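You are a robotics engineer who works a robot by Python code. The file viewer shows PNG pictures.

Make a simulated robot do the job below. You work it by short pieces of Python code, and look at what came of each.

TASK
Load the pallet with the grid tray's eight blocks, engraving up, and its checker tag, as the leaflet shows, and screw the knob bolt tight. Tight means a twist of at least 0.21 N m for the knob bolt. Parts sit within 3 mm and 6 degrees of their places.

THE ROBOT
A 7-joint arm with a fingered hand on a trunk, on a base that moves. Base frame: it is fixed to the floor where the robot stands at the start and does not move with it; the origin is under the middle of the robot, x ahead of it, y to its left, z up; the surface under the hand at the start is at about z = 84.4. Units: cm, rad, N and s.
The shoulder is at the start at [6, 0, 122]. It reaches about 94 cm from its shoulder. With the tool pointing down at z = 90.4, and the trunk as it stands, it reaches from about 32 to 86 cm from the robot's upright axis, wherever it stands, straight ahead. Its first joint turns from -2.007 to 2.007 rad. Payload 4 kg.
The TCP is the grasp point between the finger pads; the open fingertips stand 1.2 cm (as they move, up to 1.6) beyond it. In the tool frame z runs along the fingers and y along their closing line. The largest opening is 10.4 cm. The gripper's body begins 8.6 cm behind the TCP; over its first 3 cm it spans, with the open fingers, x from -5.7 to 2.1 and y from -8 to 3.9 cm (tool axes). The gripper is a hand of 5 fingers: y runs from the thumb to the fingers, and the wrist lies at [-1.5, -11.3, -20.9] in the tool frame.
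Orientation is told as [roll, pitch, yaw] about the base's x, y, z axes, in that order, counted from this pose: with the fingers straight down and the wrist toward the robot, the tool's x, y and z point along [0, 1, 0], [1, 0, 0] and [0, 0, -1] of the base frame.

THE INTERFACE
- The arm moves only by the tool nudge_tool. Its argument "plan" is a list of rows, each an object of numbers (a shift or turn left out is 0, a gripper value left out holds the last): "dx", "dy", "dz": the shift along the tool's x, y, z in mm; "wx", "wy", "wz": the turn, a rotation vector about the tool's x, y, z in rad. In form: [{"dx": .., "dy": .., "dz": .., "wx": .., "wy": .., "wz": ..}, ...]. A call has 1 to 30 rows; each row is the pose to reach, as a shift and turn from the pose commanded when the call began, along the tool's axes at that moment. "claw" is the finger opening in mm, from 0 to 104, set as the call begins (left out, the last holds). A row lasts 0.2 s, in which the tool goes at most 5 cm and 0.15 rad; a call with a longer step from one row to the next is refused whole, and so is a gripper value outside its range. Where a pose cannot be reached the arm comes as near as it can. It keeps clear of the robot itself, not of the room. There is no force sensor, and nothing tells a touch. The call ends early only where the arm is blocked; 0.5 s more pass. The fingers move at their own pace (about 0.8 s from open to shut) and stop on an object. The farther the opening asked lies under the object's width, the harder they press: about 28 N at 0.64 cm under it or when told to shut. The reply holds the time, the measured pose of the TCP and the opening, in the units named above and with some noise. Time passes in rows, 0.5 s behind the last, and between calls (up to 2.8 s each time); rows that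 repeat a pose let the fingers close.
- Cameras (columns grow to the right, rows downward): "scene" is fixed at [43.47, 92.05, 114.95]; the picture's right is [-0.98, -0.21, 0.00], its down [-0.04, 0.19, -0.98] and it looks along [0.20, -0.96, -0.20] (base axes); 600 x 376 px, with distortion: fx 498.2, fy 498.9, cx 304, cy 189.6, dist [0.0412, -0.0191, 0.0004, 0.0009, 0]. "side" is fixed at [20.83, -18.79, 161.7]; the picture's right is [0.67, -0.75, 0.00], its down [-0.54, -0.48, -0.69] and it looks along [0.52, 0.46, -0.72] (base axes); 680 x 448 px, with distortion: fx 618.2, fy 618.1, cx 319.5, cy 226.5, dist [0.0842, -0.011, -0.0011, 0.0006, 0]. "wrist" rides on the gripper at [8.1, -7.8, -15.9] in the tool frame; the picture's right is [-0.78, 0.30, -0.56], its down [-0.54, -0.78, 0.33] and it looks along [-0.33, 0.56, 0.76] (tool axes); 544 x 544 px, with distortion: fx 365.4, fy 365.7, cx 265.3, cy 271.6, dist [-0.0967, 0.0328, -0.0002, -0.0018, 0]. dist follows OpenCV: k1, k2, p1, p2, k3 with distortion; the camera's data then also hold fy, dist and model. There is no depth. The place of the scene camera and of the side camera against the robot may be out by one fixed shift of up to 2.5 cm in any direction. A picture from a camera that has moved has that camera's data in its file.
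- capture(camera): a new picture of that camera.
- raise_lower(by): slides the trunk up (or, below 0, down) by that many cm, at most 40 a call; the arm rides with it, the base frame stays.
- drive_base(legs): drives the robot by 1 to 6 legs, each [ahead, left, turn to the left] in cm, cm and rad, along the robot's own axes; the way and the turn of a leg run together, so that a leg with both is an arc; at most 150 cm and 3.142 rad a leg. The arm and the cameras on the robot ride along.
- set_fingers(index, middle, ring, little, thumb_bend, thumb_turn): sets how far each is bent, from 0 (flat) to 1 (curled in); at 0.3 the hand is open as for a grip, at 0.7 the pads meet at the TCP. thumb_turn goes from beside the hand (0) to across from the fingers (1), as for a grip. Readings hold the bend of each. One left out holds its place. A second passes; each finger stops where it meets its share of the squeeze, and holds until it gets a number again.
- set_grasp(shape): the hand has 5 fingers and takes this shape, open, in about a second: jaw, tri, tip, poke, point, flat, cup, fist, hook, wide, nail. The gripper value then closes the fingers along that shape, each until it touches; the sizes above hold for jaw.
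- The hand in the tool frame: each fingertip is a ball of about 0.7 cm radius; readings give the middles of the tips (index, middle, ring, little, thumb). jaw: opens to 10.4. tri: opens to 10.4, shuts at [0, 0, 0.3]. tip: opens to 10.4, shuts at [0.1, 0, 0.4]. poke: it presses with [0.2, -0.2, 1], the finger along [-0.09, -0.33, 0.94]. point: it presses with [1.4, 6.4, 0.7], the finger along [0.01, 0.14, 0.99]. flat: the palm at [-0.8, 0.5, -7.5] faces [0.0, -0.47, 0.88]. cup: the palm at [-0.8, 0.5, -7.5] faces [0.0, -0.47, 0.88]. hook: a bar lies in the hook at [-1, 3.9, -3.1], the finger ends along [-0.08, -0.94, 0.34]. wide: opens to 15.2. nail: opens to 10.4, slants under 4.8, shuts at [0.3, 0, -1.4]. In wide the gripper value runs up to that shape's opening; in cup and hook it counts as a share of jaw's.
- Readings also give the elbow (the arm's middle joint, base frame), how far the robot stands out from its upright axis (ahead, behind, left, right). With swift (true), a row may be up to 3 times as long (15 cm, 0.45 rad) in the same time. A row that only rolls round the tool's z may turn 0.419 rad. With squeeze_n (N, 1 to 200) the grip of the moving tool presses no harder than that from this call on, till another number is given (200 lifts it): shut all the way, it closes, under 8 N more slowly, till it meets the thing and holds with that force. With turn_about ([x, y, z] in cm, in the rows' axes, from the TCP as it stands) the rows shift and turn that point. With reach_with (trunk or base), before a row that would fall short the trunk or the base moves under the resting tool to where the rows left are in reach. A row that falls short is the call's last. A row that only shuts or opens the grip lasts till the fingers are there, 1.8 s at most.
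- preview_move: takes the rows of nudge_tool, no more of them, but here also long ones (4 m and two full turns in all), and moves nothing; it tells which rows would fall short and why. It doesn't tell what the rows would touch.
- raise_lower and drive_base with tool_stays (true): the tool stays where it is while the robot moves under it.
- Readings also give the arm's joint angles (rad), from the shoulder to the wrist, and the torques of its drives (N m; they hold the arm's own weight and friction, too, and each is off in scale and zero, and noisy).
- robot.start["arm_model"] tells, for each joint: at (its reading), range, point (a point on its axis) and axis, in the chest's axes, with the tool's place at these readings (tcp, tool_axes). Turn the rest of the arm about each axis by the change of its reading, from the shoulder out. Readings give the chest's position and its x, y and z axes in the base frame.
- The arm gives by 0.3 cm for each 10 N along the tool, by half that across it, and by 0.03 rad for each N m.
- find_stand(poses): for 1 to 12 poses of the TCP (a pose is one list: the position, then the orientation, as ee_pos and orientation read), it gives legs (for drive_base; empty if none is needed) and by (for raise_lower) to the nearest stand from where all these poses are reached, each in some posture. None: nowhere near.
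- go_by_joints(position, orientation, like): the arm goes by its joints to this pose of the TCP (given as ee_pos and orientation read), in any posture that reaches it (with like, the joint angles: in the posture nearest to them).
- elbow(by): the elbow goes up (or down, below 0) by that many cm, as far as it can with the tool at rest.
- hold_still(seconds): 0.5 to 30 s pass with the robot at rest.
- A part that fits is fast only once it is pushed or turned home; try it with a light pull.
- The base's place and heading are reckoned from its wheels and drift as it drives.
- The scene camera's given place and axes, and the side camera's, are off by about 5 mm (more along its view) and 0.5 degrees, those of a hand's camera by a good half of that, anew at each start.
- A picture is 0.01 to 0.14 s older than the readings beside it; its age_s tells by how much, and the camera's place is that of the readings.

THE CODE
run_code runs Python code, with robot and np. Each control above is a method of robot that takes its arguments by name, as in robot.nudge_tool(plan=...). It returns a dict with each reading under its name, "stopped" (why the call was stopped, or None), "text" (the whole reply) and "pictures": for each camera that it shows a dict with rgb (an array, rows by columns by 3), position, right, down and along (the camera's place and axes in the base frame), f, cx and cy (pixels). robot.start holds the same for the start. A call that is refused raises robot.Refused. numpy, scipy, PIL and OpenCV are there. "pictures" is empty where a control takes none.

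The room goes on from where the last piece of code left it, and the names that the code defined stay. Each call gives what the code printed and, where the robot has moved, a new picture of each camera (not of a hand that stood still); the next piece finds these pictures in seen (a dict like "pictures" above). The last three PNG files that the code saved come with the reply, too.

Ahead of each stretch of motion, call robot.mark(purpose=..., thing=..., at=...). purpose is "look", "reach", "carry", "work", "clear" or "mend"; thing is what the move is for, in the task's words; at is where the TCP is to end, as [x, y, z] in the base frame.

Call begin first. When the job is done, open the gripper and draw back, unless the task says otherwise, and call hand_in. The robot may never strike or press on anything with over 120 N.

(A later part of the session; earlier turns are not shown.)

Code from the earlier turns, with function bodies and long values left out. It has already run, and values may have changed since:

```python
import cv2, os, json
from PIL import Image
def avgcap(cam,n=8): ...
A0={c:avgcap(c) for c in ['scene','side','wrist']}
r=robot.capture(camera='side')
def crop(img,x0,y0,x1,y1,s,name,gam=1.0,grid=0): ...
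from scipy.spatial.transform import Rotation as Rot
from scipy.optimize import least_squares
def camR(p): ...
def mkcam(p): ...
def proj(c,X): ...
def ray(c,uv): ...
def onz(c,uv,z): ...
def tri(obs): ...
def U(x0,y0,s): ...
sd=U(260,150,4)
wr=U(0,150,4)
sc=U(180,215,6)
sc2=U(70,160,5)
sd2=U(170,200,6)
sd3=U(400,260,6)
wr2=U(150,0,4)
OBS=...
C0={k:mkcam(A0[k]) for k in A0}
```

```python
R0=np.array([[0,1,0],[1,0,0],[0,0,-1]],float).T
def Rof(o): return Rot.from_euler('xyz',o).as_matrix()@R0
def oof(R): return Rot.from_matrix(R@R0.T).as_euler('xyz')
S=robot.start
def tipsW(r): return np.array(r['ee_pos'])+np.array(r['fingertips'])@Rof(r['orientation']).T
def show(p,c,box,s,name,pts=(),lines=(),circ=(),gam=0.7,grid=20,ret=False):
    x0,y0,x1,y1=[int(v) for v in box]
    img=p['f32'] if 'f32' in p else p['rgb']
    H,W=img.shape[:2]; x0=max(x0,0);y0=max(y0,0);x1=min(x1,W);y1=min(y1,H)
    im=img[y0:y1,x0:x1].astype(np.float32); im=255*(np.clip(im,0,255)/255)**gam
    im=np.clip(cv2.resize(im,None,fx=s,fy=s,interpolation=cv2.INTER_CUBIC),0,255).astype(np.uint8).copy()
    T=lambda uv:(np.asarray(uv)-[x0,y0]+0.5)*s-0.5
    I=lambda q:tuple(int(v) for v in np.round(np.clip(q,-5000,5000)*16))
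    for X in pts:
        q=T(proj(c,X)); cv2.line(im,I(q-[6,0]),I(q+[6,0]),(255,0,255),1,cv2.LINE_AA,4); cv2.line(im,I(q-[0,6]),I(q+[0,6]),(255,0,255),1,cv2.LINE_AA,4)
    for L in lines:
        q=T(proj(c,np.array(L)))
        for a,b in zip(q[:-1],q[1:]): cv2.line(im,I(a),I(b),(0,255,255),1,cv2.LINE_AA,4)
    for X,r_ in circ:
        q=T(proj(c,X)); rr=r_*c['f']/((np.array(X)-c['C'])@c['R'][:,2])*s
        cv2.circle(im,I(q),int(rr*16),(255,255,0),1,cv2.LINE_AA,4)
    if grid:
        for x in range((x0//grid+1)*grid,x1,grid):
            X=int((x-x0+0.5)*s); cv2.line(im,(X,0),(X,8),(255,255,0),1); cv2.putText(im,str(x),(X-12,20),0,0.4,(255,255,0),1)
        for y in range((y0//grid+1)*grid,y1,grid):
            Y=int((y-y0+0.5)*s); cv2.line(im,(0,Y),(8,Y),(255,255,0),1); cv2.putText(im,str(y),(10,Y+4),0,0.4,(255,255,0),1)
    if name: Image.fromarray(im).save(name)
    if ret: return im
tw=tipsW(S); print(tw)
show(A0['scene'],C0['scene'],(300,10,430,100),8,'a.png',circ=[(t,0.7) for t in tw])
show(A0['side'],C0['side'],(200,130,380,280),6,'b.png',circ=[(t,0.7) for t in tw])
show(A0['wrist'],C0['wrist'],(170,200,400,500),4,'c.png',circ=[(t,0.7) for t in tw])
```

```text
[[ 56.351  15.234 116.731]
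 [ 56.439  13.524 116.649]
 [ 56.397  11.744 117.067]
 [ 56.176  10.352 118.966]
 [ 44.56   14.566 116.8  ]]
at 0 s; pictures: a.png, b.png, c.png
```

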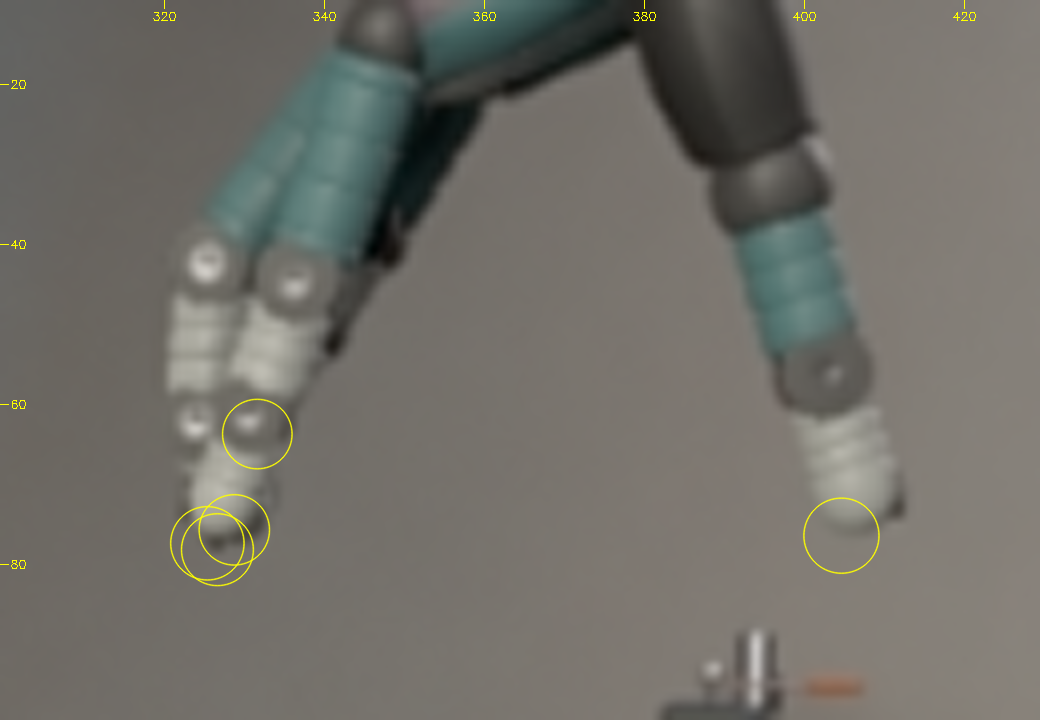

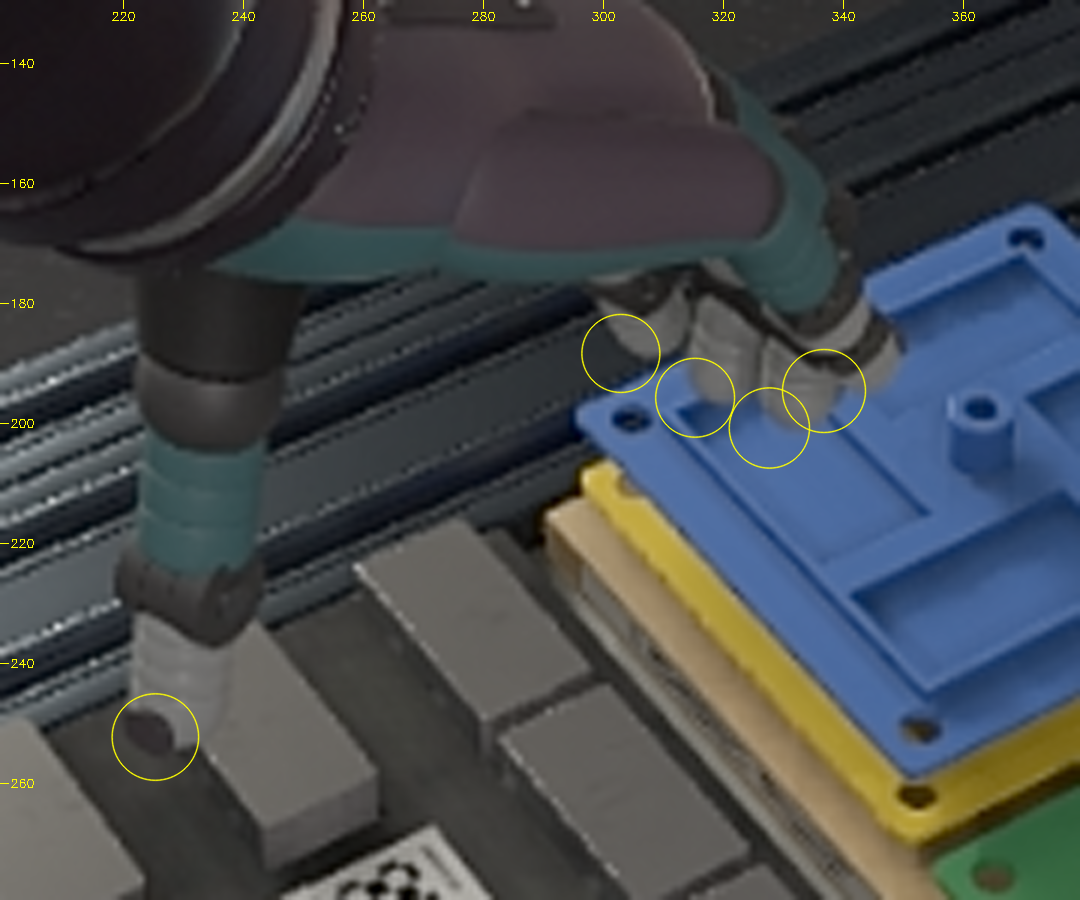

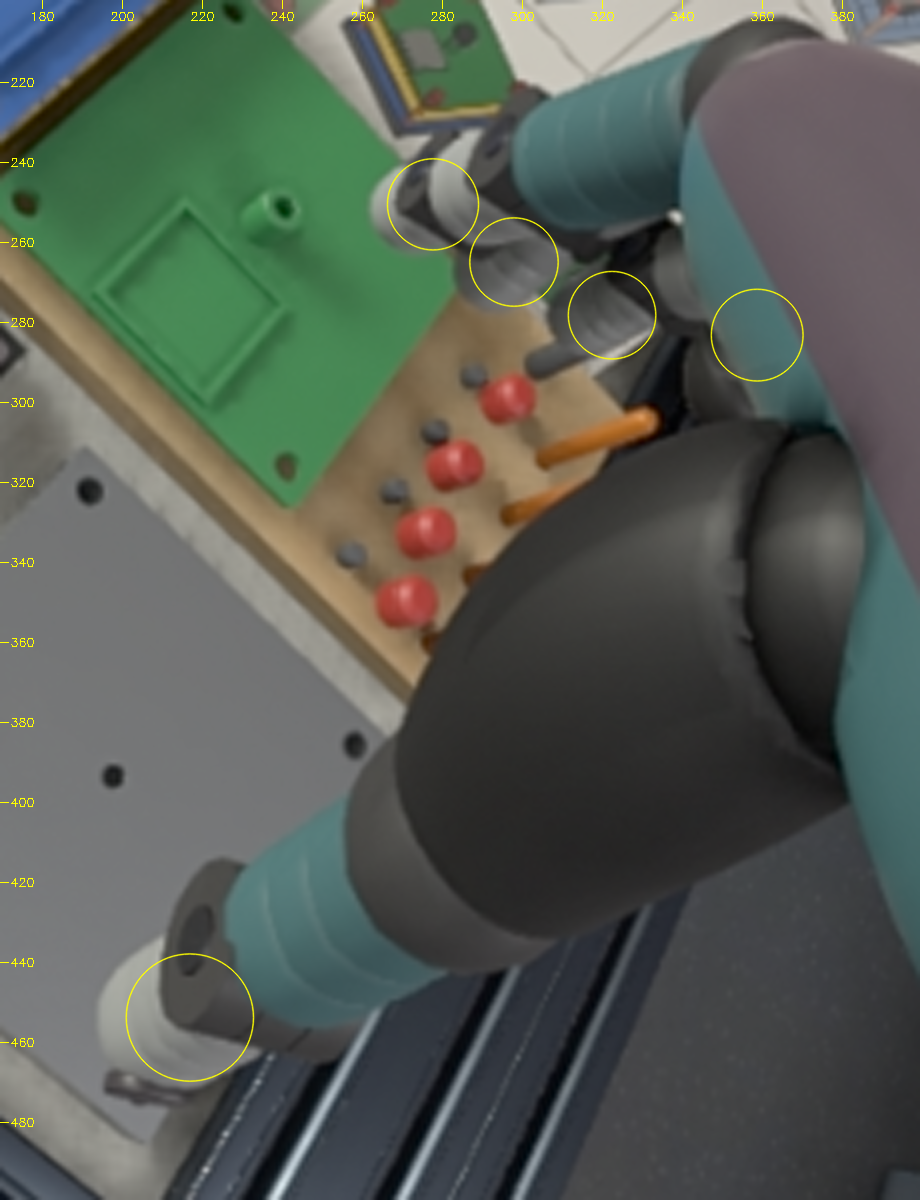

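```python
for i in range(4):
    r=robot.capture(camera='wrist'); p=r['pictures']['wrist']; print(list(r.keys()),p['position'],p['right'],p['along'],p['age_s'])
print([m for m in dir(robot) if not m.startswith('_')])
r=robot.preview_move(plan=[dict(dz=100)]); print(r)
tipobs={'scene':{0:U(300,10,8)(222,506),4:U(300,10,8)(852,492)},
        'side':{0:U(200,130,6)(650,322),1:U(200,130,6)(725,366),2:U(200,130,6)(798,392),3:U(200,130,6)(864,358),4:U(200,130,6)(182,706)},
        'wrist':{0:U(170,200,4)(416,206),1:U(170,200,4)(498,266),2:U(170,200,4)(595,320),4:U(170,200,4)(166,1012)}}
def adj(c,d):
    c=dict(c); c['C']=c['C']+d[:3]; c['R']=Rot.from_rotvec(d[3:6]).as_matrix()@c['R']; return c
keys=list(OBS); X0=np.array([tri([(C0[c],uv) for c,uv in OBS[k].items()])[0] for k in keys])
def res(x):
    sh=x[:3]; cs={'scene':adj(C0['scene'],x[3:9]+np.r_[sh,0,0,0]),'side':adj(C0['side'],x[9:15]+np.r_[sh,0,0,0]),'wrist':adj(C0['wrist'],x[15:21])}
    X=dict(zip(keys,x[21:].reshape(-1,3)))
    o=[sh/1.3,x[3:6]/0.5,x[6:9]/0.007,x[9:12]/0.5,x[12:15]/0.007,x[15:18]/0.25,x[18:21]/0.005]
    for k in keys:
        for c,uv in OBS[k].items(): o.append((proj(cs[c],X[k])-uv)/0.4)
    for c in tipobs:
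        for i,uv in tipobs[c].items(): o.append((proj(cs[c],tw[i])-uv)/(1.5 if c!='wrist' else 4))
    for g in (['hA','hB','hM','hC'],['g_mp','g_pp','g_pm','g_mm'],['b_mp','b_pp','b_pm','b_mm'],['t_pp','t_pm','t_mm','t_mp'],['p0','p1','p2','p3'],['c0','c1','c2','c3']):
        z=np.array([X[k][2] for k in g]); o.append((z-z.mean())/0.03)
    res.cs=cs;res.X=X
    return np.concatenate(o)
s=least_squares(res,np.r_[np.zeros(21),X0.ravel()]); res(s.x); print(s.cost,s.x[:21])
C1=res.cs; X1=res.X
for k in keys: print(k,X1[k],[np.round(proj(C1[c],X1[k])-uv,1) for c,uv in OBS[k].items()])
for c in tipobs: print(c,[np.round(proj(C1[c],tw[i])-uv,1) for i,uv in tipobs[c].items()])
d=lambda a,b:np.linalg.norm(X1[a]-X1[b])
print(d('hA','hB'),d('hA','hC'),d('g_mp','g_pp'),d('g_mp','g_mm'),d('b_mp','b_pp'),d('b_mp','b_mm'),d('t_pp','t_pm'),d('t_pm','t_mm'))
```

```text
['stopped', 'text', 'taken', 'pictures'] [ 42.66  22.66 132.96] [ 0.296 -0.776  0.557] [ 0.555 -0.335 -0.761] 0.035
['stopped', 'text', 'taken', 'pictures'] [ 42.66  22.66 132.96] [ 0.296 -0.776  0.557] [ 0.555 -0.335 -0.761] 0.035
['stopped', 'text', 'taken', 'pictures'] [ 42.66  22.66 132.96] [ 0.296 -0.776  0.557] [ 0.555 -0.335 -0.761] 0.035
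['stopped', 'text', 'taken', 'pictures'] [ 42.66  22.66 132.96] [ 0.296 -0.776  0.557] [ 0.555 -0.335 -0.761] 0.035
['Refused', 'start']
{'stopped': None, 'text': 'every row is in reach\nfingertips at the last pose, as now bent (base frame): [[56.2, 15.0, 106.8], [56.3, 13.3, 106.7], [56.3, 11.6, 107.1], [56.1, 10.1, 109.0], [44.5, 14.4, 106.9]]', 'every row is in reach': '', 'fingertips at the last pose, as now bent (base frame)': [[56.2, 15.0, 106.8], [56.3, 13.3, 106.7], [56.3, 11.6, 107.1], [56.1, 10.1, 109.0], [44.5, 14.4, 106.9]], 'pictures': {}}
35.46560158348882 [ 0.057  0.651 -0.797  0.167 -0.009 -0.117 -0.002  0.004 -0.001 -0.159  0.105 -0.001 -0.007 -0.     0.004  0.085 -0.123  0.233 -0.002 -0.001 -0.   ]
hA [62.468  9.625 86.452] [array([ 0., -0.]), array([-0.1,  0.1]), array([-0.1, -0. ])]
hB [49.205 13.049 86.457] [array([-0.1,  0. ]), array([0.1, 0.2]), array([-0.4,  0.2])]
hM [54.101  4.723 86.459] [array([0. , 0.1]), array([-0.1,  0.1]), array([-0.3,  0.1])]
hC [59.055 -3.593 86.436] [array([ 0.1, -0.2]), array([ 0. , -0.3]), array([ 0.8, -0.3])]
g_mp [70.287 16.589 87.445] [array([-0.1,  0.2]), array([0.1, 0.1]), array([-0.2,  0.3])]
g_pp [83.532 13.169 87.425] [array([-0.1, -0.4]), array([0.2, 0.3])]
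g_pm [80.167 -0.045 87.429] [array([ 0.2, -0.4]), array([0.5, 0.3])]
g_mm [66.936  3.427 87.426] [array([-0. , -0.3]), array([ 0.4, -0.2]), array([0.7, 0.4])]
g_boss [75.115  8.326 89.452] [array([-0.2,  0.1]), array([0.1, 0.3]), array([-0.5, -0.2])]
b_mp [74.599 33.059 89.827] [array([0.2, 0.3]), array([-0.3, -0.1]), array([-0.1, -0.2])]
b_pp [87.897 29.828 89.832] [array([ 0.2, -0.1]), array([ 0. , -0.2]), array([0.2, 0.3])]
b_pm [84.439 16.558 89.826] [array([-0.3,  0.4]), array([ 0.3, -0.4])]
b_mm [71.336 19.96  89.825] [array([ 0.3, -0.5]), array([ 0.2, -0.5]), array([1. , 0.6])]
b_boss [79.434 24.808 92.13 ] [array([0. , 0.2]), array([-0.2,  0.2]), array([-0.4, -0.4])]
y_mm [71.249 19.873 87.224] [array([ 0.1, -0.2]), array([-0.1,  0.2])]
t_pp [62.553 29.101 86.268] [array([ 0. , -0.1]), array([-0.,  0.])]
t_pm [61.26  24.225 86.293] [array([-0.2,  0.5]), array([0. , 0.1]), array([-0.6,  0.3])]
t_mm [56.401 25.461 86.257] [array([-0.3,  0.2]), array([-0. ,  0.1]), array([-0.4, -0.5])]
t_mp [57.703 30.392 86.254] [array([ 0., -0.]), array([ 0.1, -0.5]), array([ 0.6, -0.1])]
p0 [64.251 -5.621 92.85 ] [array([-0.1,  0.2]), array([-0.3, -0.4])]
p1 [67.61  -6.525 92.848] [array([-0., -0.]), array([ 0. , -0.2])]
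p2 [71.018 -7.388 92.864] [array([-0. ,  0.2]), array([-0.2,  0.2])]
p3 [74.393 -8.32  92.857] [array([-0.,  0.]), array([-0. ,  0.1])]
c0 [64.759 -3.535 88.12 ] [array([-0.1,  0.1]), array([-0.1, -0.1])]
c1 [67.74  -3.416 88.122] [array([-0. ,  0.1]), array([-0.1, -0. ])]
c2 [71.07  -3.746 88.117] [array([ 0. , -0.1]), array([ 0.1, -0.1])]
c3 [75.303 -5.16  88.126] [array([ 0.1, -0.1]), array([0.2, 0.3])]
knob [78.318 -6.553 96.467] [array([-0. ,  0.1]), array([-0.1, -0.1])]
L_tr [ 94.919 -14.044 110.914] [array([-0.1,  0.1]), array([-0.1, -0.2])]
L1 [100.07   22.015 103.911] [array([ 0.1, -0.1]), array([-0.1, -0.3]), array([-0.3,  0.2])]
scene [array([ 0.1, -0.6]), array([0.2, 0.4])]
side [array([ 0.4, -0.6]), array([ 0.5, -0.4]), array([0.9, 0.4]), array([-0.6, -0.2]), array([-0.1, -0.6])]
wrist [array([-0.4,  0.9]), array([-0.7,  0.2]), array([-0.4, -0.1]), array([0.1, 1.9])]
13.697797849164475 13.651243462261093 13.678944969696582 13.582002426696494 13.684281596177211 13.499531219803943 5.044145235550609 5.013691510564797
at 0 s; pictures: scene, wrist, side
```

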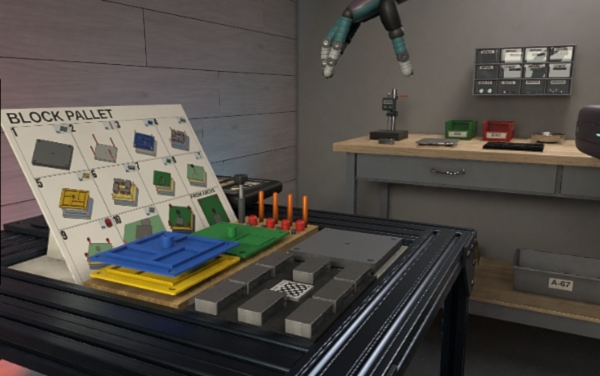

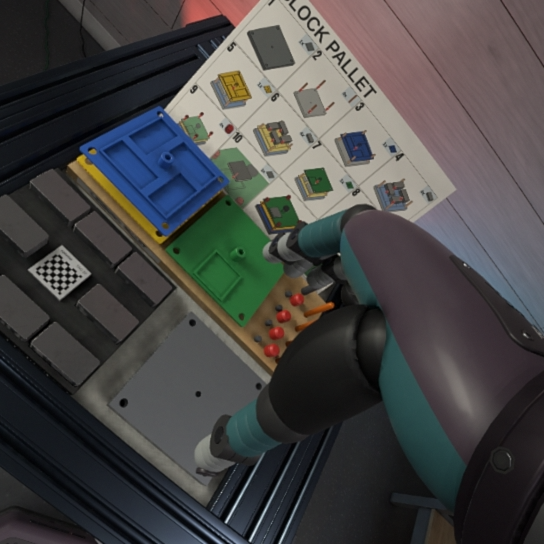

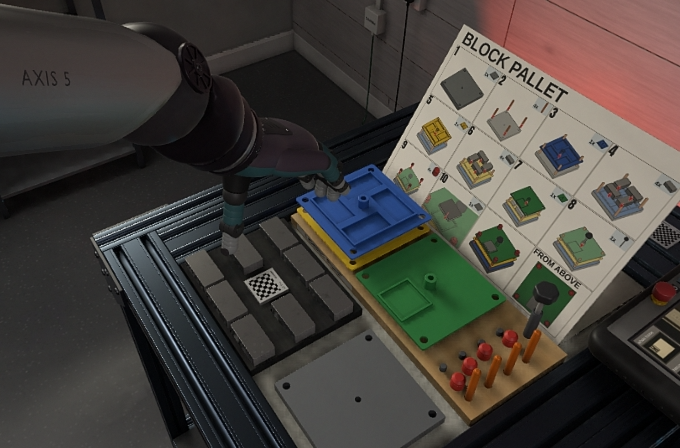

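```python
a=robot.capture(camera='wrist')['pictures']['wrist']['rgb'].astype(float); b=robot.capture(camera='wrist')['pictures']['wrist']['rgb'].astype(float); print('noise',np.std(a-b))
TH=np.radians(-14.48); O=X1['hM'][:2].copy()
eu=np.array([np.cos(TH),np.sin(TH),0]); ev=np.array([-np.sin(TH),np.cos(TH),0]); ez=np.array([0,0,1.])
def W(u,v,z): return np.r_[O,0]+u*eu+v*ev+z*ez
def UV(X): X=np.asarray(X); return np.array([(X[:2]-O)@eu[:2],(X[:2]-O)@ev[:2],X[2]])
def ortho(p,c,z,u0,u1,v0,v1,s,name=None,gam=0.7,lines=(),stretch=None,step=1):
    # picture: right = +u, up = +v
    us=u0+(np.arange(int((u1-u0)*s))+0.5)/s; vs=v1-(np.arange(int((v1-v0)*s))+0.5)/s
    UU,VV=np.meshgrid(us,vs); X=np.r_[O,z]+UU[...,None]*eu+VV[...,None]*ev
    q=proj(c,X).astype(np.float32); img=(p['f32'] if 'f32' in p else p['rgb']).astype(np.float32)
    im=cv2.remap(img,q[...,0],q[...,1],cv2.INTER_CUBIC)
    raw=im.copy()
    if stretch: im=(im-stretch[0])/(stretch[1]-stretch[0])*255; gam=1
    im=np.clip(255*(np.clip(im,0,255)/255)**gam,0,255).astype(np.uint8).copy()
    for u in range(int(np.ceil(u0)),int(u1)+1):
        if u%step: continue
        x=int((u-u0)*s); cv2.line(im,(x,0),(x,8),(255,255,0),1); cv2.putText(im,str(u),(x-6,20),0,0.4,(255,255,0),1)
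    for v in range(int(np.ceil(v0)),int(v1)+1):
        if v%step: continue
        y=int((v1-v)*s); cv2.line(im,(0,y),(8,y),(255,255,0),1); cv2.putText(im,str(v),(10,y+4),0,0.4,(255,255,0),1)
    for L in lines:
        L=np.array(L)[:,:2]; q=np.c_[(L[:,0]-u0)*s-0.5,(v1-L[:,1])*s-0.5]
        cv2.polylines(im,[np.round(q*16).astype(np.int32)],False,(0,255,255),1,cv2.LINE_AA,4)
    if name: Image.fromarray(im).save(name)
    return im,raw
for k in keys: print(k,UV(X1[k]))
for nm,o in {'blk_mm':dict(side=sd2(503,964),scene=sc(1146,318),wrist=wr(309,941)),'blk_pm':dict(side=sd2(630,888),wrist=wr(401,851)),
  'blk2':dict(side=sd2(535,148),scene=sc(222,526),wrist=wr(118,128)),'blk2b':dict(side=sd2(641,98),scene=sc(89,499),wrist=wr(208,74)),
  'board':dict(side=sd3(423,962),scene=sc(832,66)),'knobtube':dict(side=sd3(829,303),scene=sc2(856,187)),'knobtube0':dict(side=sd3(768,447),scene=sc2(858,309)),
  'p0b':dict(side=sd3(409,829),scene=sc2(1175,334)),'stud0':dict(side=sd3(259,638),scene=sc(682,90),wrist=U(170,200,4)(354,553))}.items():
    X,e=tri([(C1[c],uv) for c,uv in o.items()]); print(nm,UV(X),e)
ortho(A0['side'],C1['side'],87.4,-10,11,8,35,45,'a.png')
ortho(A0['side'],C1['side'],90.3,10,30,15,35,50,'b.png')
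ortho(A0['side'],C1['side'],87.7,10,30,-9,19,45,'c.png');
```

```text
noise 1.7990967295722962
hA [ 6.875  6.838 86.452]
hB [-6.823  6.837 86.457]
hM [ 0.     0.    86.459]
hC [ 6.876 -6.814 86.436]
g_mp [12.705 15.536 87.445]
g_pp [26.384 15.536 87.425]
g_pm [26.43   1.901 87.429]
g_mm [12.751  1.954 87.426]
g_boss [19.445  8.742 89.452]
b_mp [12.762 32.561 89.827]
b_pp [26.445 32.758 89.832]
b_pm [26.415 19.044 89.826]
b_mm [12.877 19.062 89.825]
b_boss [19.506 25.78  92.13 ]
y_mm [12.815 18.956 87.224]
t_pp [ 2.088 25.716 86.268]
t_pm [ 2.054 20.672 86.293]
t_mm [-2.959 20.654 86.257]
t_mp [-2.931 25.754 86.254]
p0 [12.414 -7.478 92.85 ]
p1 [15.892 -7.513 92.848]
p2 [19.408 -7.497 92.864]
p3 [22.909 -7.555 92.857]
c0 [12.383 -5.331 88.12 ]
c1 [15.24  -4.471 88.122]
c2 [18.547 -3.957 88.117]
c3 [23.    -4.268 88.126]
knob [26.267 -4.863 96.467]
L_tr [ 44.213  -7.965 110.914]
L1 [ 40.184  28.236 103.911]
blk_mm [-8.743 12.191 87.161] [array([-0.4, -0.2]), array([-0.3,  0.2]), array([0.3, 0.3])]
blk_pm [-5.361 12.143 87.381] [array([-0.1,  0. ]), array([ 0., -0.])]
blk2 [ 4.454 33.932 87.476] [array([-0.5,  0. ]), array([-0.5, -0.2]), array([0.1, 0.4])]
blk2b [ 7.915 34.038 87.465] [array([-0.4, -0.1]), array([-0.5, -0.2]), array([0. , 0.6])]
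board [ 10.456 -10.051  86.095] [array([-0.2,  0.2]), array([-0.4, -0.2])]
knobtube [26.385 -4.857 91.726] [array([-0.2,  0.4]), array([-0.5, -0.4])]
knobtube0 [26.311 -4.928 86.226] [array([ 0. , -0.1]), array([0.1, 0.1])]
p0b [12.354 -7.639 86.2  ] [array([ 0.1, -0.1]), array([0.1, 0.1])]
stud0 [12.447 -2.517 86.801] [array([-0.1, -0. ]), array([-0.3,  0. ]), array([0.1, 0.2])]
at 0 s; pictures: a.png, b.png, c.png
```

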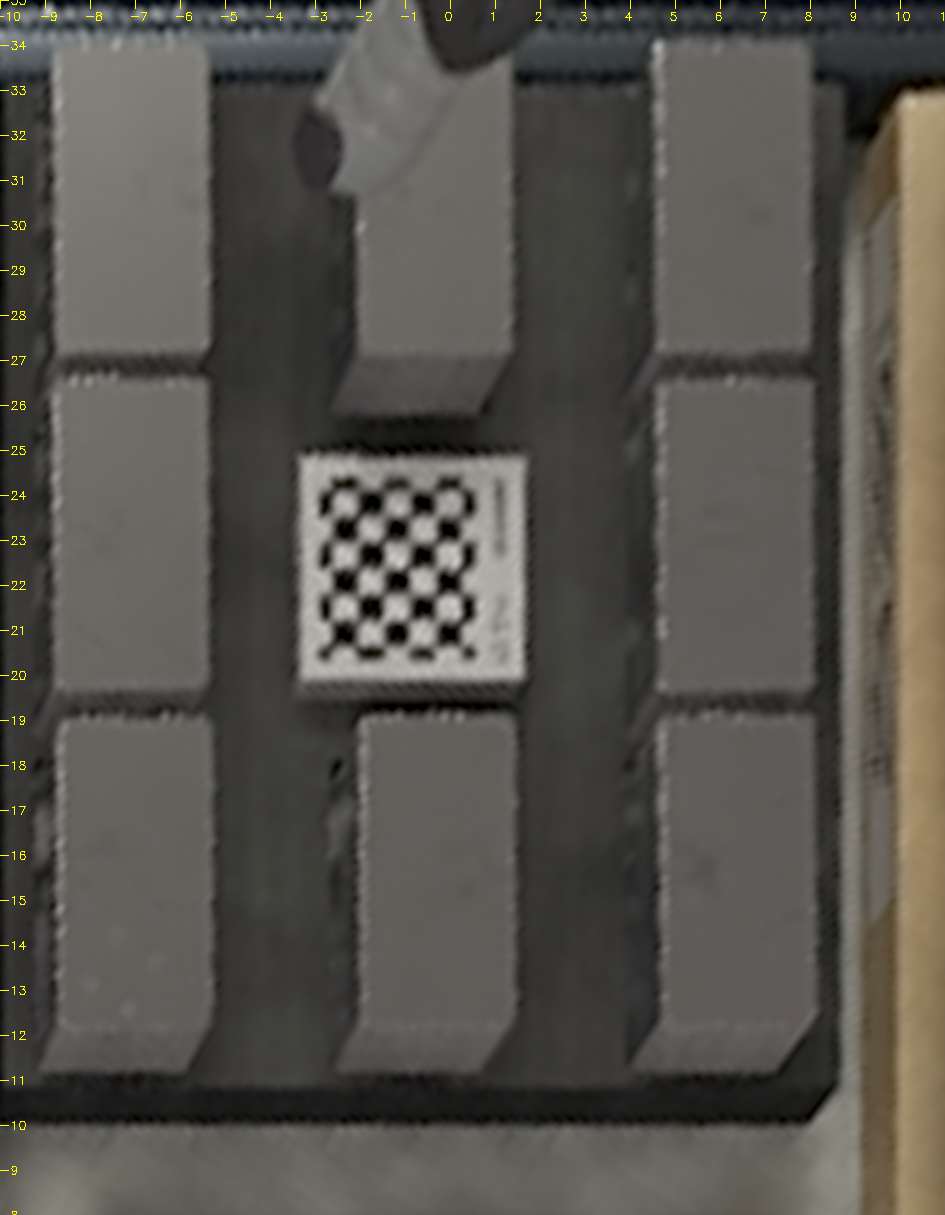

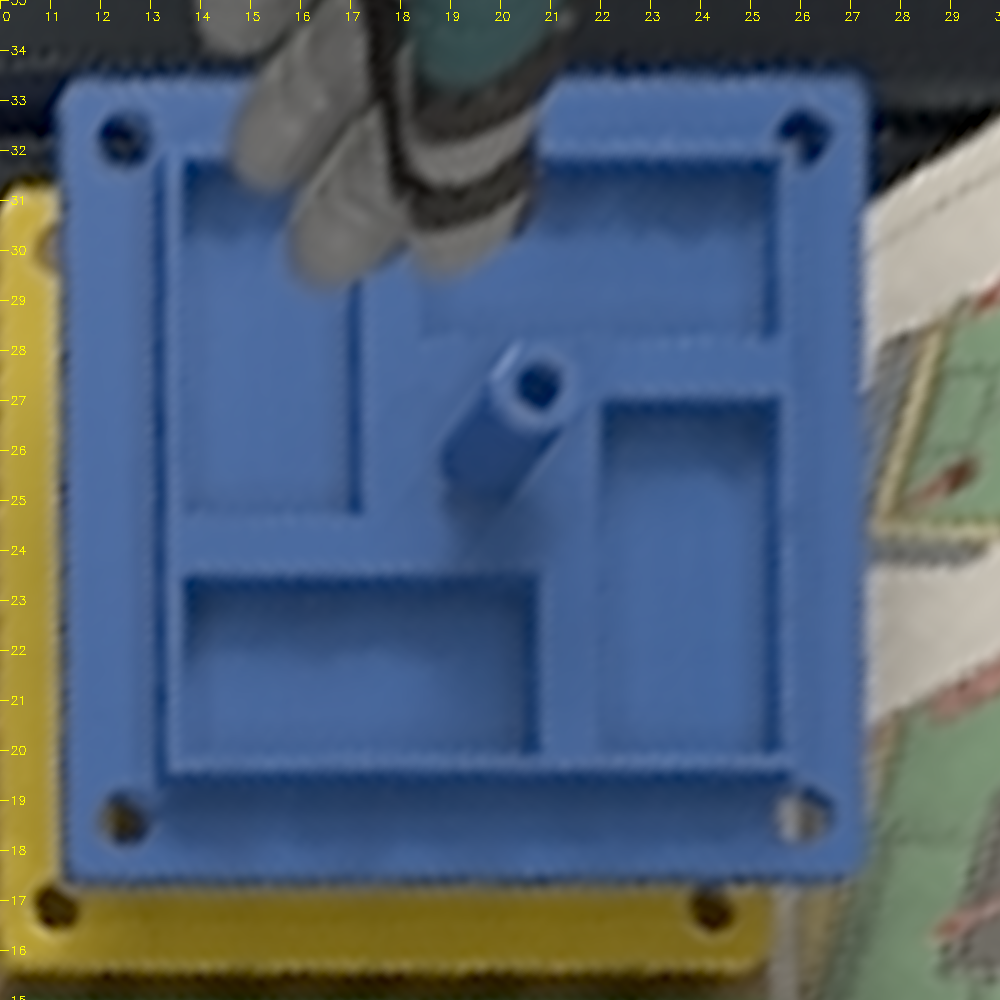

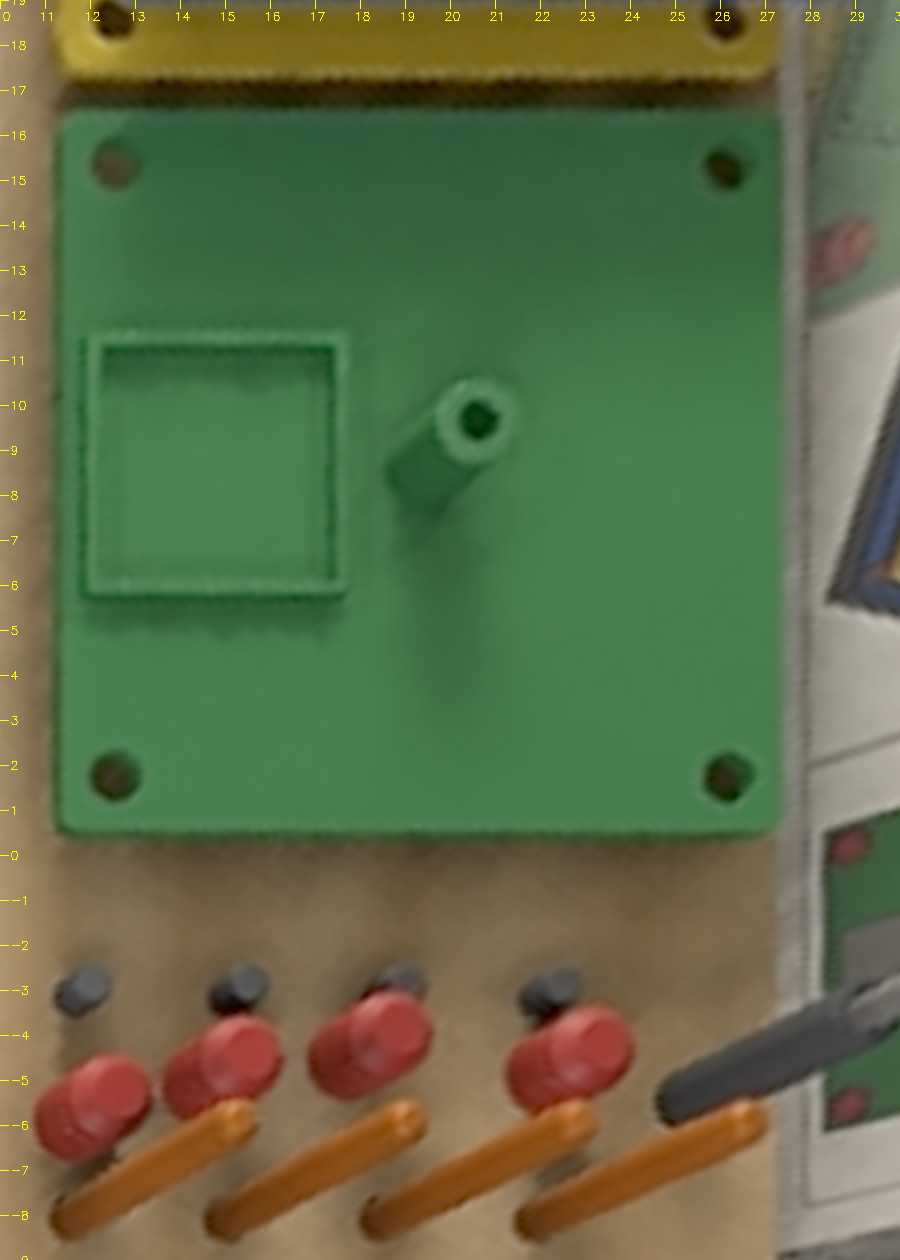

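```python
def Ryaw(deg,tilt=None):
    # deg: yaw relative to the pallet's u axis
    return Rof([0,0,TH+np.radians(deg)])
class St: pass
G=St(); G.p=np.array([50.35,14.38,117.1]); G.R=Rof([0,0,0]); G.log=[]; G.r=robot.start
def row(p,R,p0=None,R_=None):
    p0=G.p if p0 is None else p0; R_=G.R if R_ is None else R_
    d=R_.T@(np.asarray(p)-p0)*10; w=Rot.from_matrix(R_.T@R).as_rotvec()
    return dict(dx=float(d[0]),dy=float(d[1]),dz=float(d[2]),wx=float(w[0]),wy=float(w[1]),wz=float(w[2]))
FK='fingertips at the last pose, as now bent (base frame)'
def cmdpose():
    # commanded pose from previews (nothing moves)
    rng=np.random.default_rng(0); A=[];B=[]; ft=np.array(G.r['fingertips'])
    for i in range(14):
        d=rng.uniform(-60,60,3); d[2]=-abs(d[2])
        r=robot.preview_move(plan=[dict(dx=d[0],dy=d[1],dz=d[2])])
        if FK not in r: continue
        A.append(ft+d/10); B.append(np.array(r[FK]))
    A=np.concatenate(A);B=np.concatenate(B)
    R,_=Rot.align_vectors(B-B.mean(0),A-A.mean(0)); R=R.as_matrix()
    return B.mean(0)-R@A.mean(0),R
p,R=cmdpose(); print(p,oof(R)); G.p=p; G.R=R
def pv(*poses):
    return robot.preview_move(plan=[row(p,R) for p,R in poses])['text'].split('\nfingertips')[0]
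for yaw in (-135,-110,-90,-50,0,45,90,110,135):
    print(yaw,'pallet:',pv((W(0,0,105),Ryaw(yaw/2)),(W(0,0,100),Ryaw(yaw)),(W(0,0,88),Ryaw(yaw))))
for yaw in (-90,-50,0,50,90):
    print(yaw,'far post:',pv((W(10,0,105),Ryaw(yaw/2)),(W(23,-7.5,100),Ryaw(yaw)),(W(23,-7.5,91),Ryaw(yaw))))
    print(yaw,'blue:',pv((W(10,20,105),Ryaw(yaw/2)),(W(19.6,25.8,100),Ryaw(yaw)),(W(19.6,25.8,88.5),Ryaw(yaw))))
```

```text
[ 50.395  14.4   117.152] [ 0.     0.003 -0.002]
-135 pallet: every row is in reach
-110 pallet: every row is in reach
-90 pallet: every row is in reach
-50 pallet: every row is in reach
0 pallet: every row is in reach
45 pallet: every row is in reach
90 pallet: every row is in reach
110 pallet: every row is in reach
135 pallet: every row is in reach
-90 far post: would fall short: row 3 (row 3: joint 4 at its end (1 is at the shoulder); short by 2.3 cm and 0.0 rad; the last pose is in reach with the trunk moved by -5.0 cm; with reach_with the robot looks for a place from which the rows are in reach)
-90 blue: would fall short: row 2, 3 (row 2: joint 4 at its end (1 is at the shoulder); short by 8.3 cm and 0.541 rad; no clear posture reaches the last pose from here; it does with the base 14.1 cm ahead and 14.1 to the left and the trunk moved by -15.0; with reach_with the robot looks for a place from which the rows are in reach)
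-50 far post: every row is in reach
-50 blue: would fall short: row 2, 3 (row 2: joint 4 at its end (1 is at the shoulder); short by 4.2 cm and 0.14 rad; no clear posture reaches the last pose from here; it does with the base 20.0 cm ahead and 0.0 to the left; with reach_with the robot looks for a place from which the rows are in reach)
0 far post: every row is in reach
0 blue: every row is in reach
50 far post: every row is in reach
50 blue: every row is in reach
90 far post: would fall short: row 3 (row 3: joint 4 at its end (1 is at the shoulder); short by 3.4 cm and 0.0 rad; the last pose is in reach with the trunk moved by -5.0 cm; with reach_with the robot looks for a place from which the rows are in reach)
90 blue: would fall short: row 2, 3 (row 2: joint 4 at its end (1 is at the shoulder); short by 2.2 cm and 0.14 rad; no clear posture reaches the last pose from here; it does with the base 10.0 cm ahead and 0.0 to the left; with reach_with the robot looks for a place from which the rows are in reach)
at 0 s; pictures: scene, wrist, side
```

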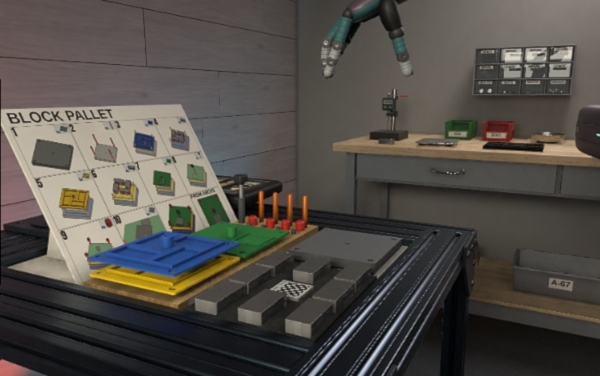

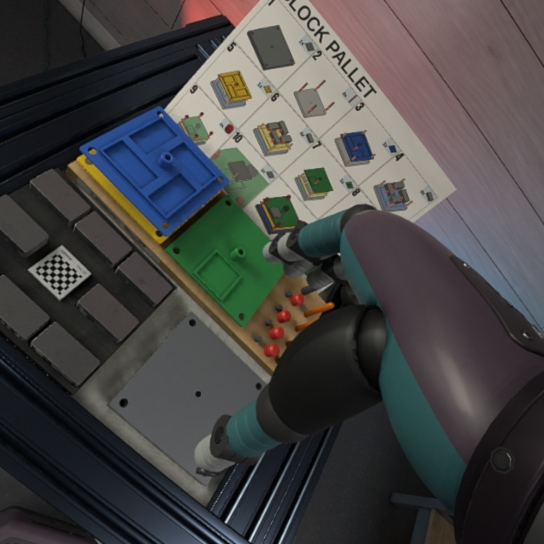

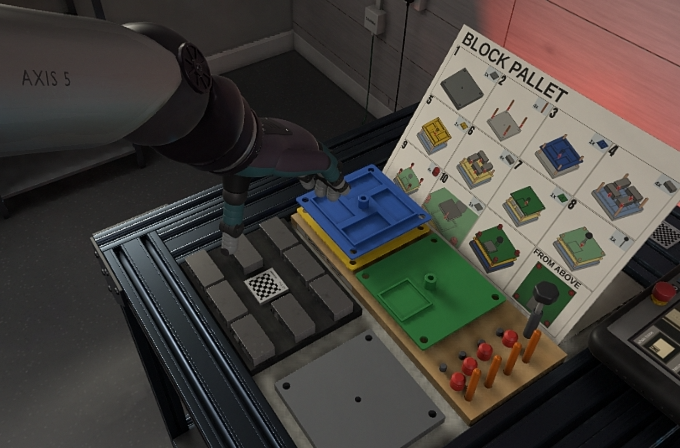

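```python
def rectleaf(p,c,name,s=26):
    a=X1['L_tr']; b=X1['L1']; 
    ua,ub=UV(a),UV(b)
    sl=np.array([ua[0]-ub[0],ua[2]-ub[2]]); sl/=np.linalg.norm(sl); print(sl)
    dn=-(sl[0]*eu+sl[1]*ez)
    xs=np.arange(0,44,1/s); ys=np.arange(0,32,1/s)
    XX,YY=np.meshgrid(xs,ys); X=a+(43-XX)[...,None]*ev+(YY-0.5)[...,None]*dn
    q=proj(c,X).astype(np.float32); im=cv2.remap(p['f32'],q[...,0],q[...,1],cv2.INTER_LANCZOS4)
    im=np.clip(255*(np.clip(im,0,255)/255)**0.75,0,255).astype(np.uint8); Image.fromarray(im).save(name)
rectleaf(A0['side'],C1['side'],'a.png',32); rectleaf(A0['wrist'],C1['wrist'],'b.png',32)
ortho(A0['wrist'],C1['wrist'],87.45,-10,10,10,35,45,'c.png',stretch=(45,100));
```

```text
[0.499 0.867]
[0.499 0.867]
at 0 s; pictures: a.png, b.png, c.png
```

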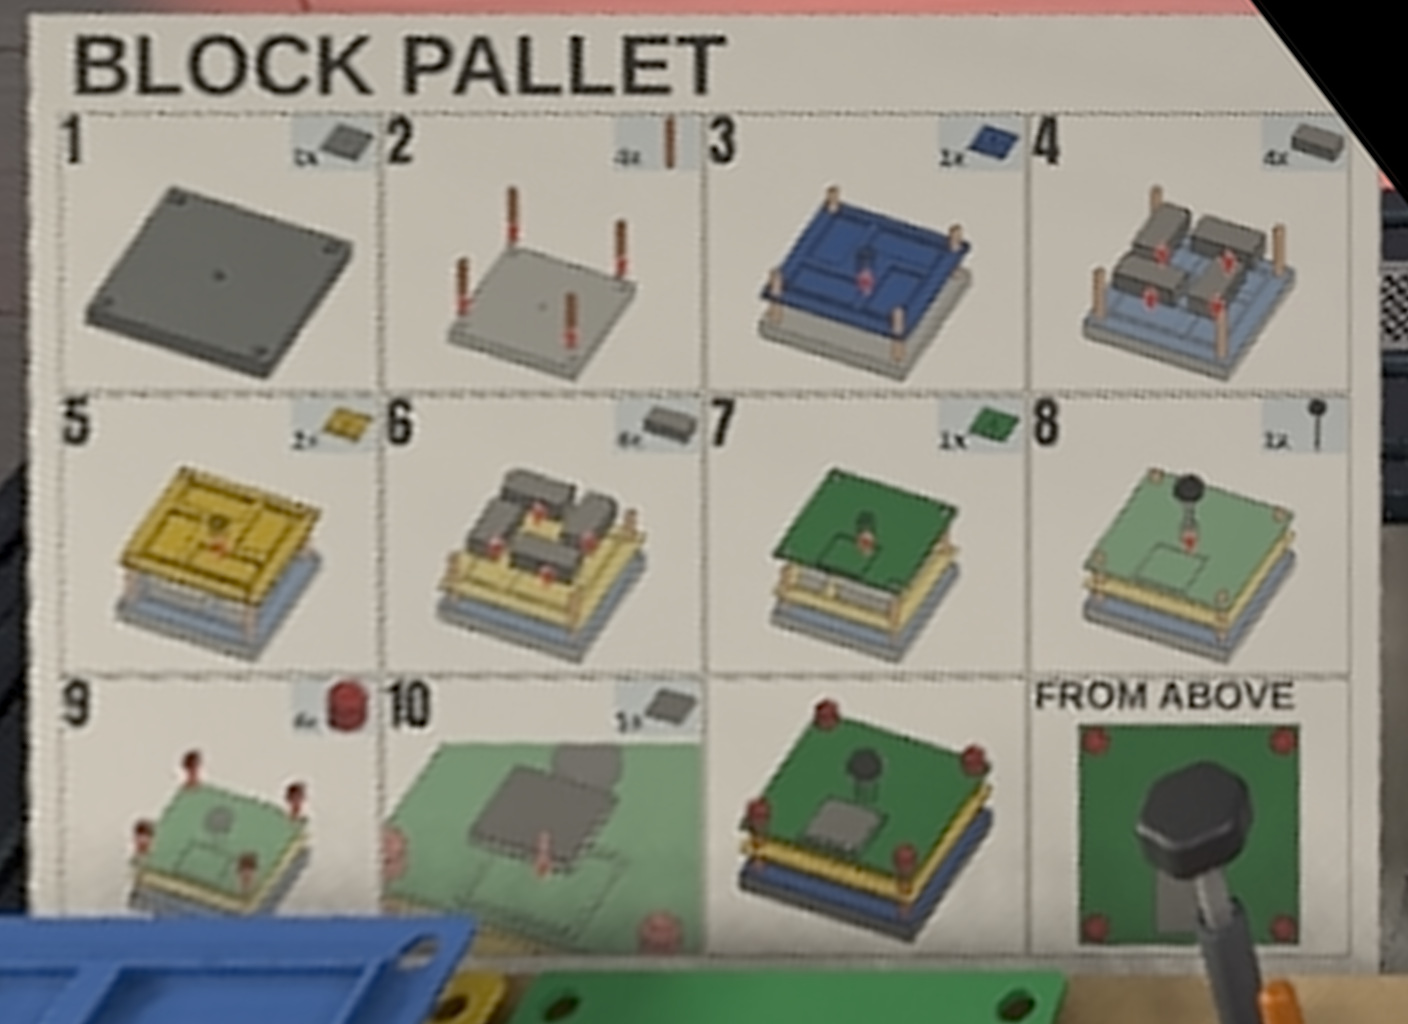

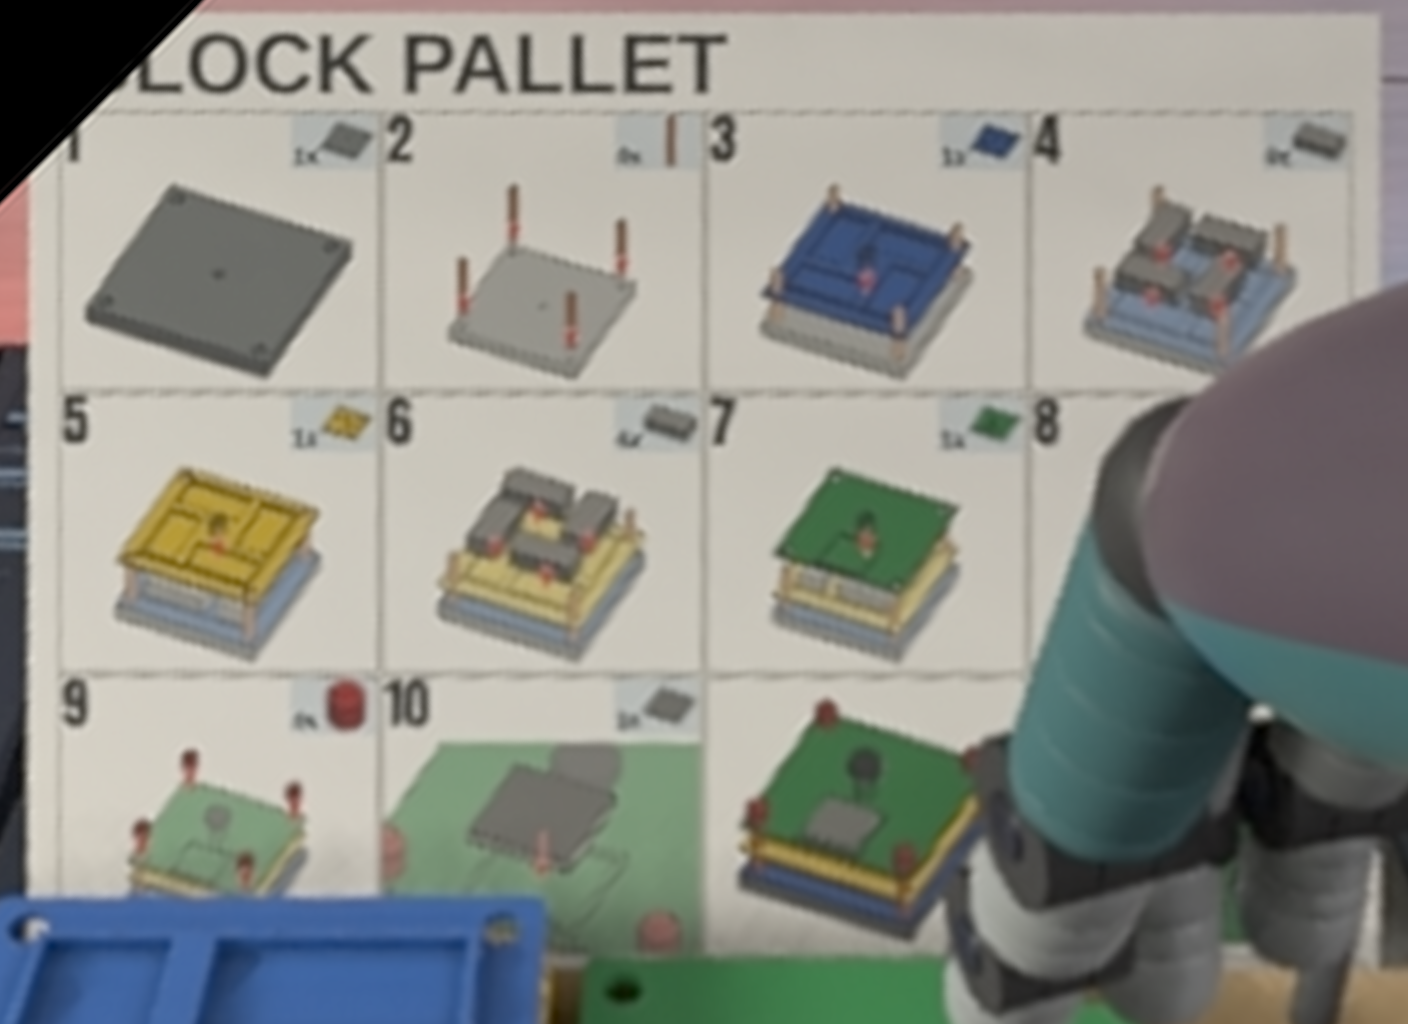

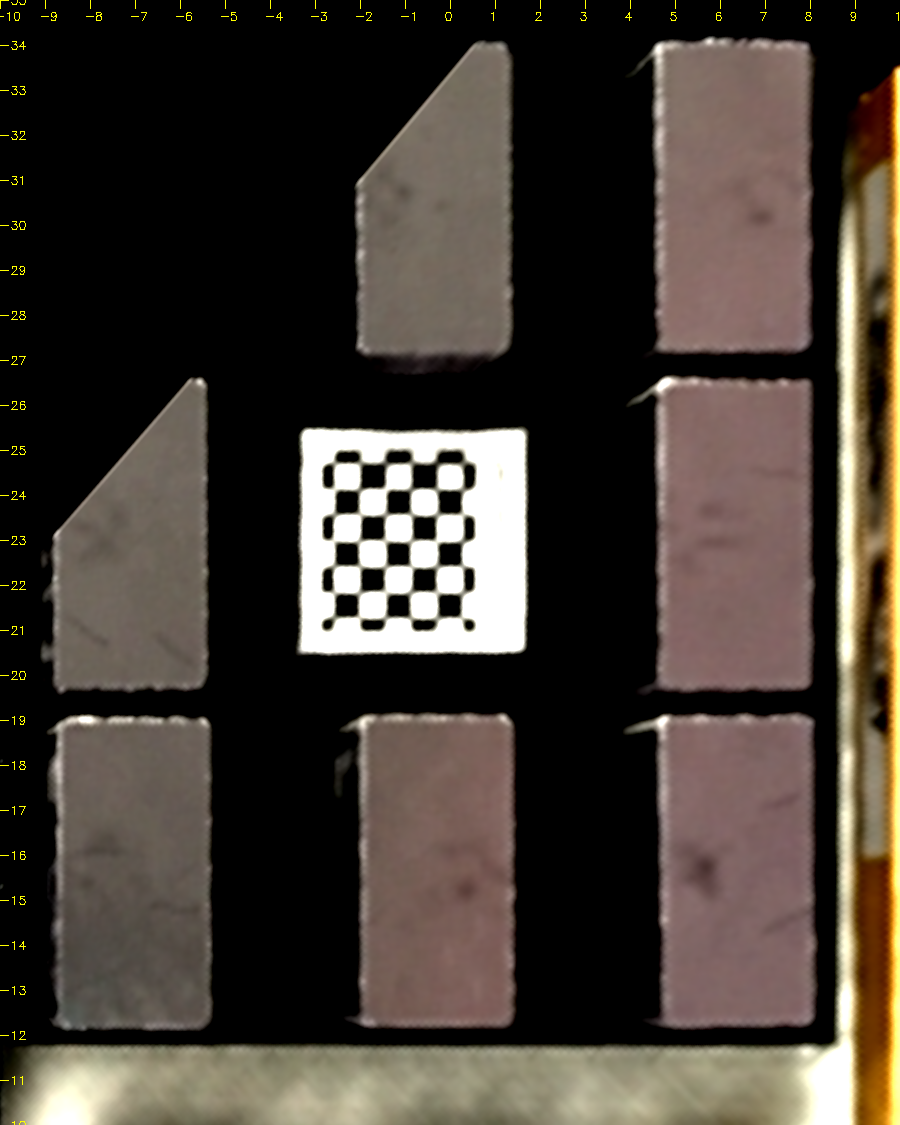

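```python
B0={c:avgcap(c,40) for c in ['scene','side','wrist']}
def stretchcrop(p,box,s,lo,hi,name):
    x0,y0,x1,y1=box; im=p['f32'][y0:y1,x0:x1]; im=cv2.resize(im,None,fx=s,fy=s,interpolation=cv2.INTER_LANCZOS4)
    Image.fromarray(np.clip((im-lo)/(hi-lo)*255,0,255).astype(np.uint8)).save(name)
stretchcrop(B0['side'],(175,205,365,380),7,10,105,'a.png')
stretchcrop(B0['scene'],(185,240,385,345),7,15,130,'b.png')
stretchcrop(B0['wrist'],(0,160,180,395),6,10,100,'c.png')
```

```text
at 0 s; pictures: a.png, b.png, c.png
```

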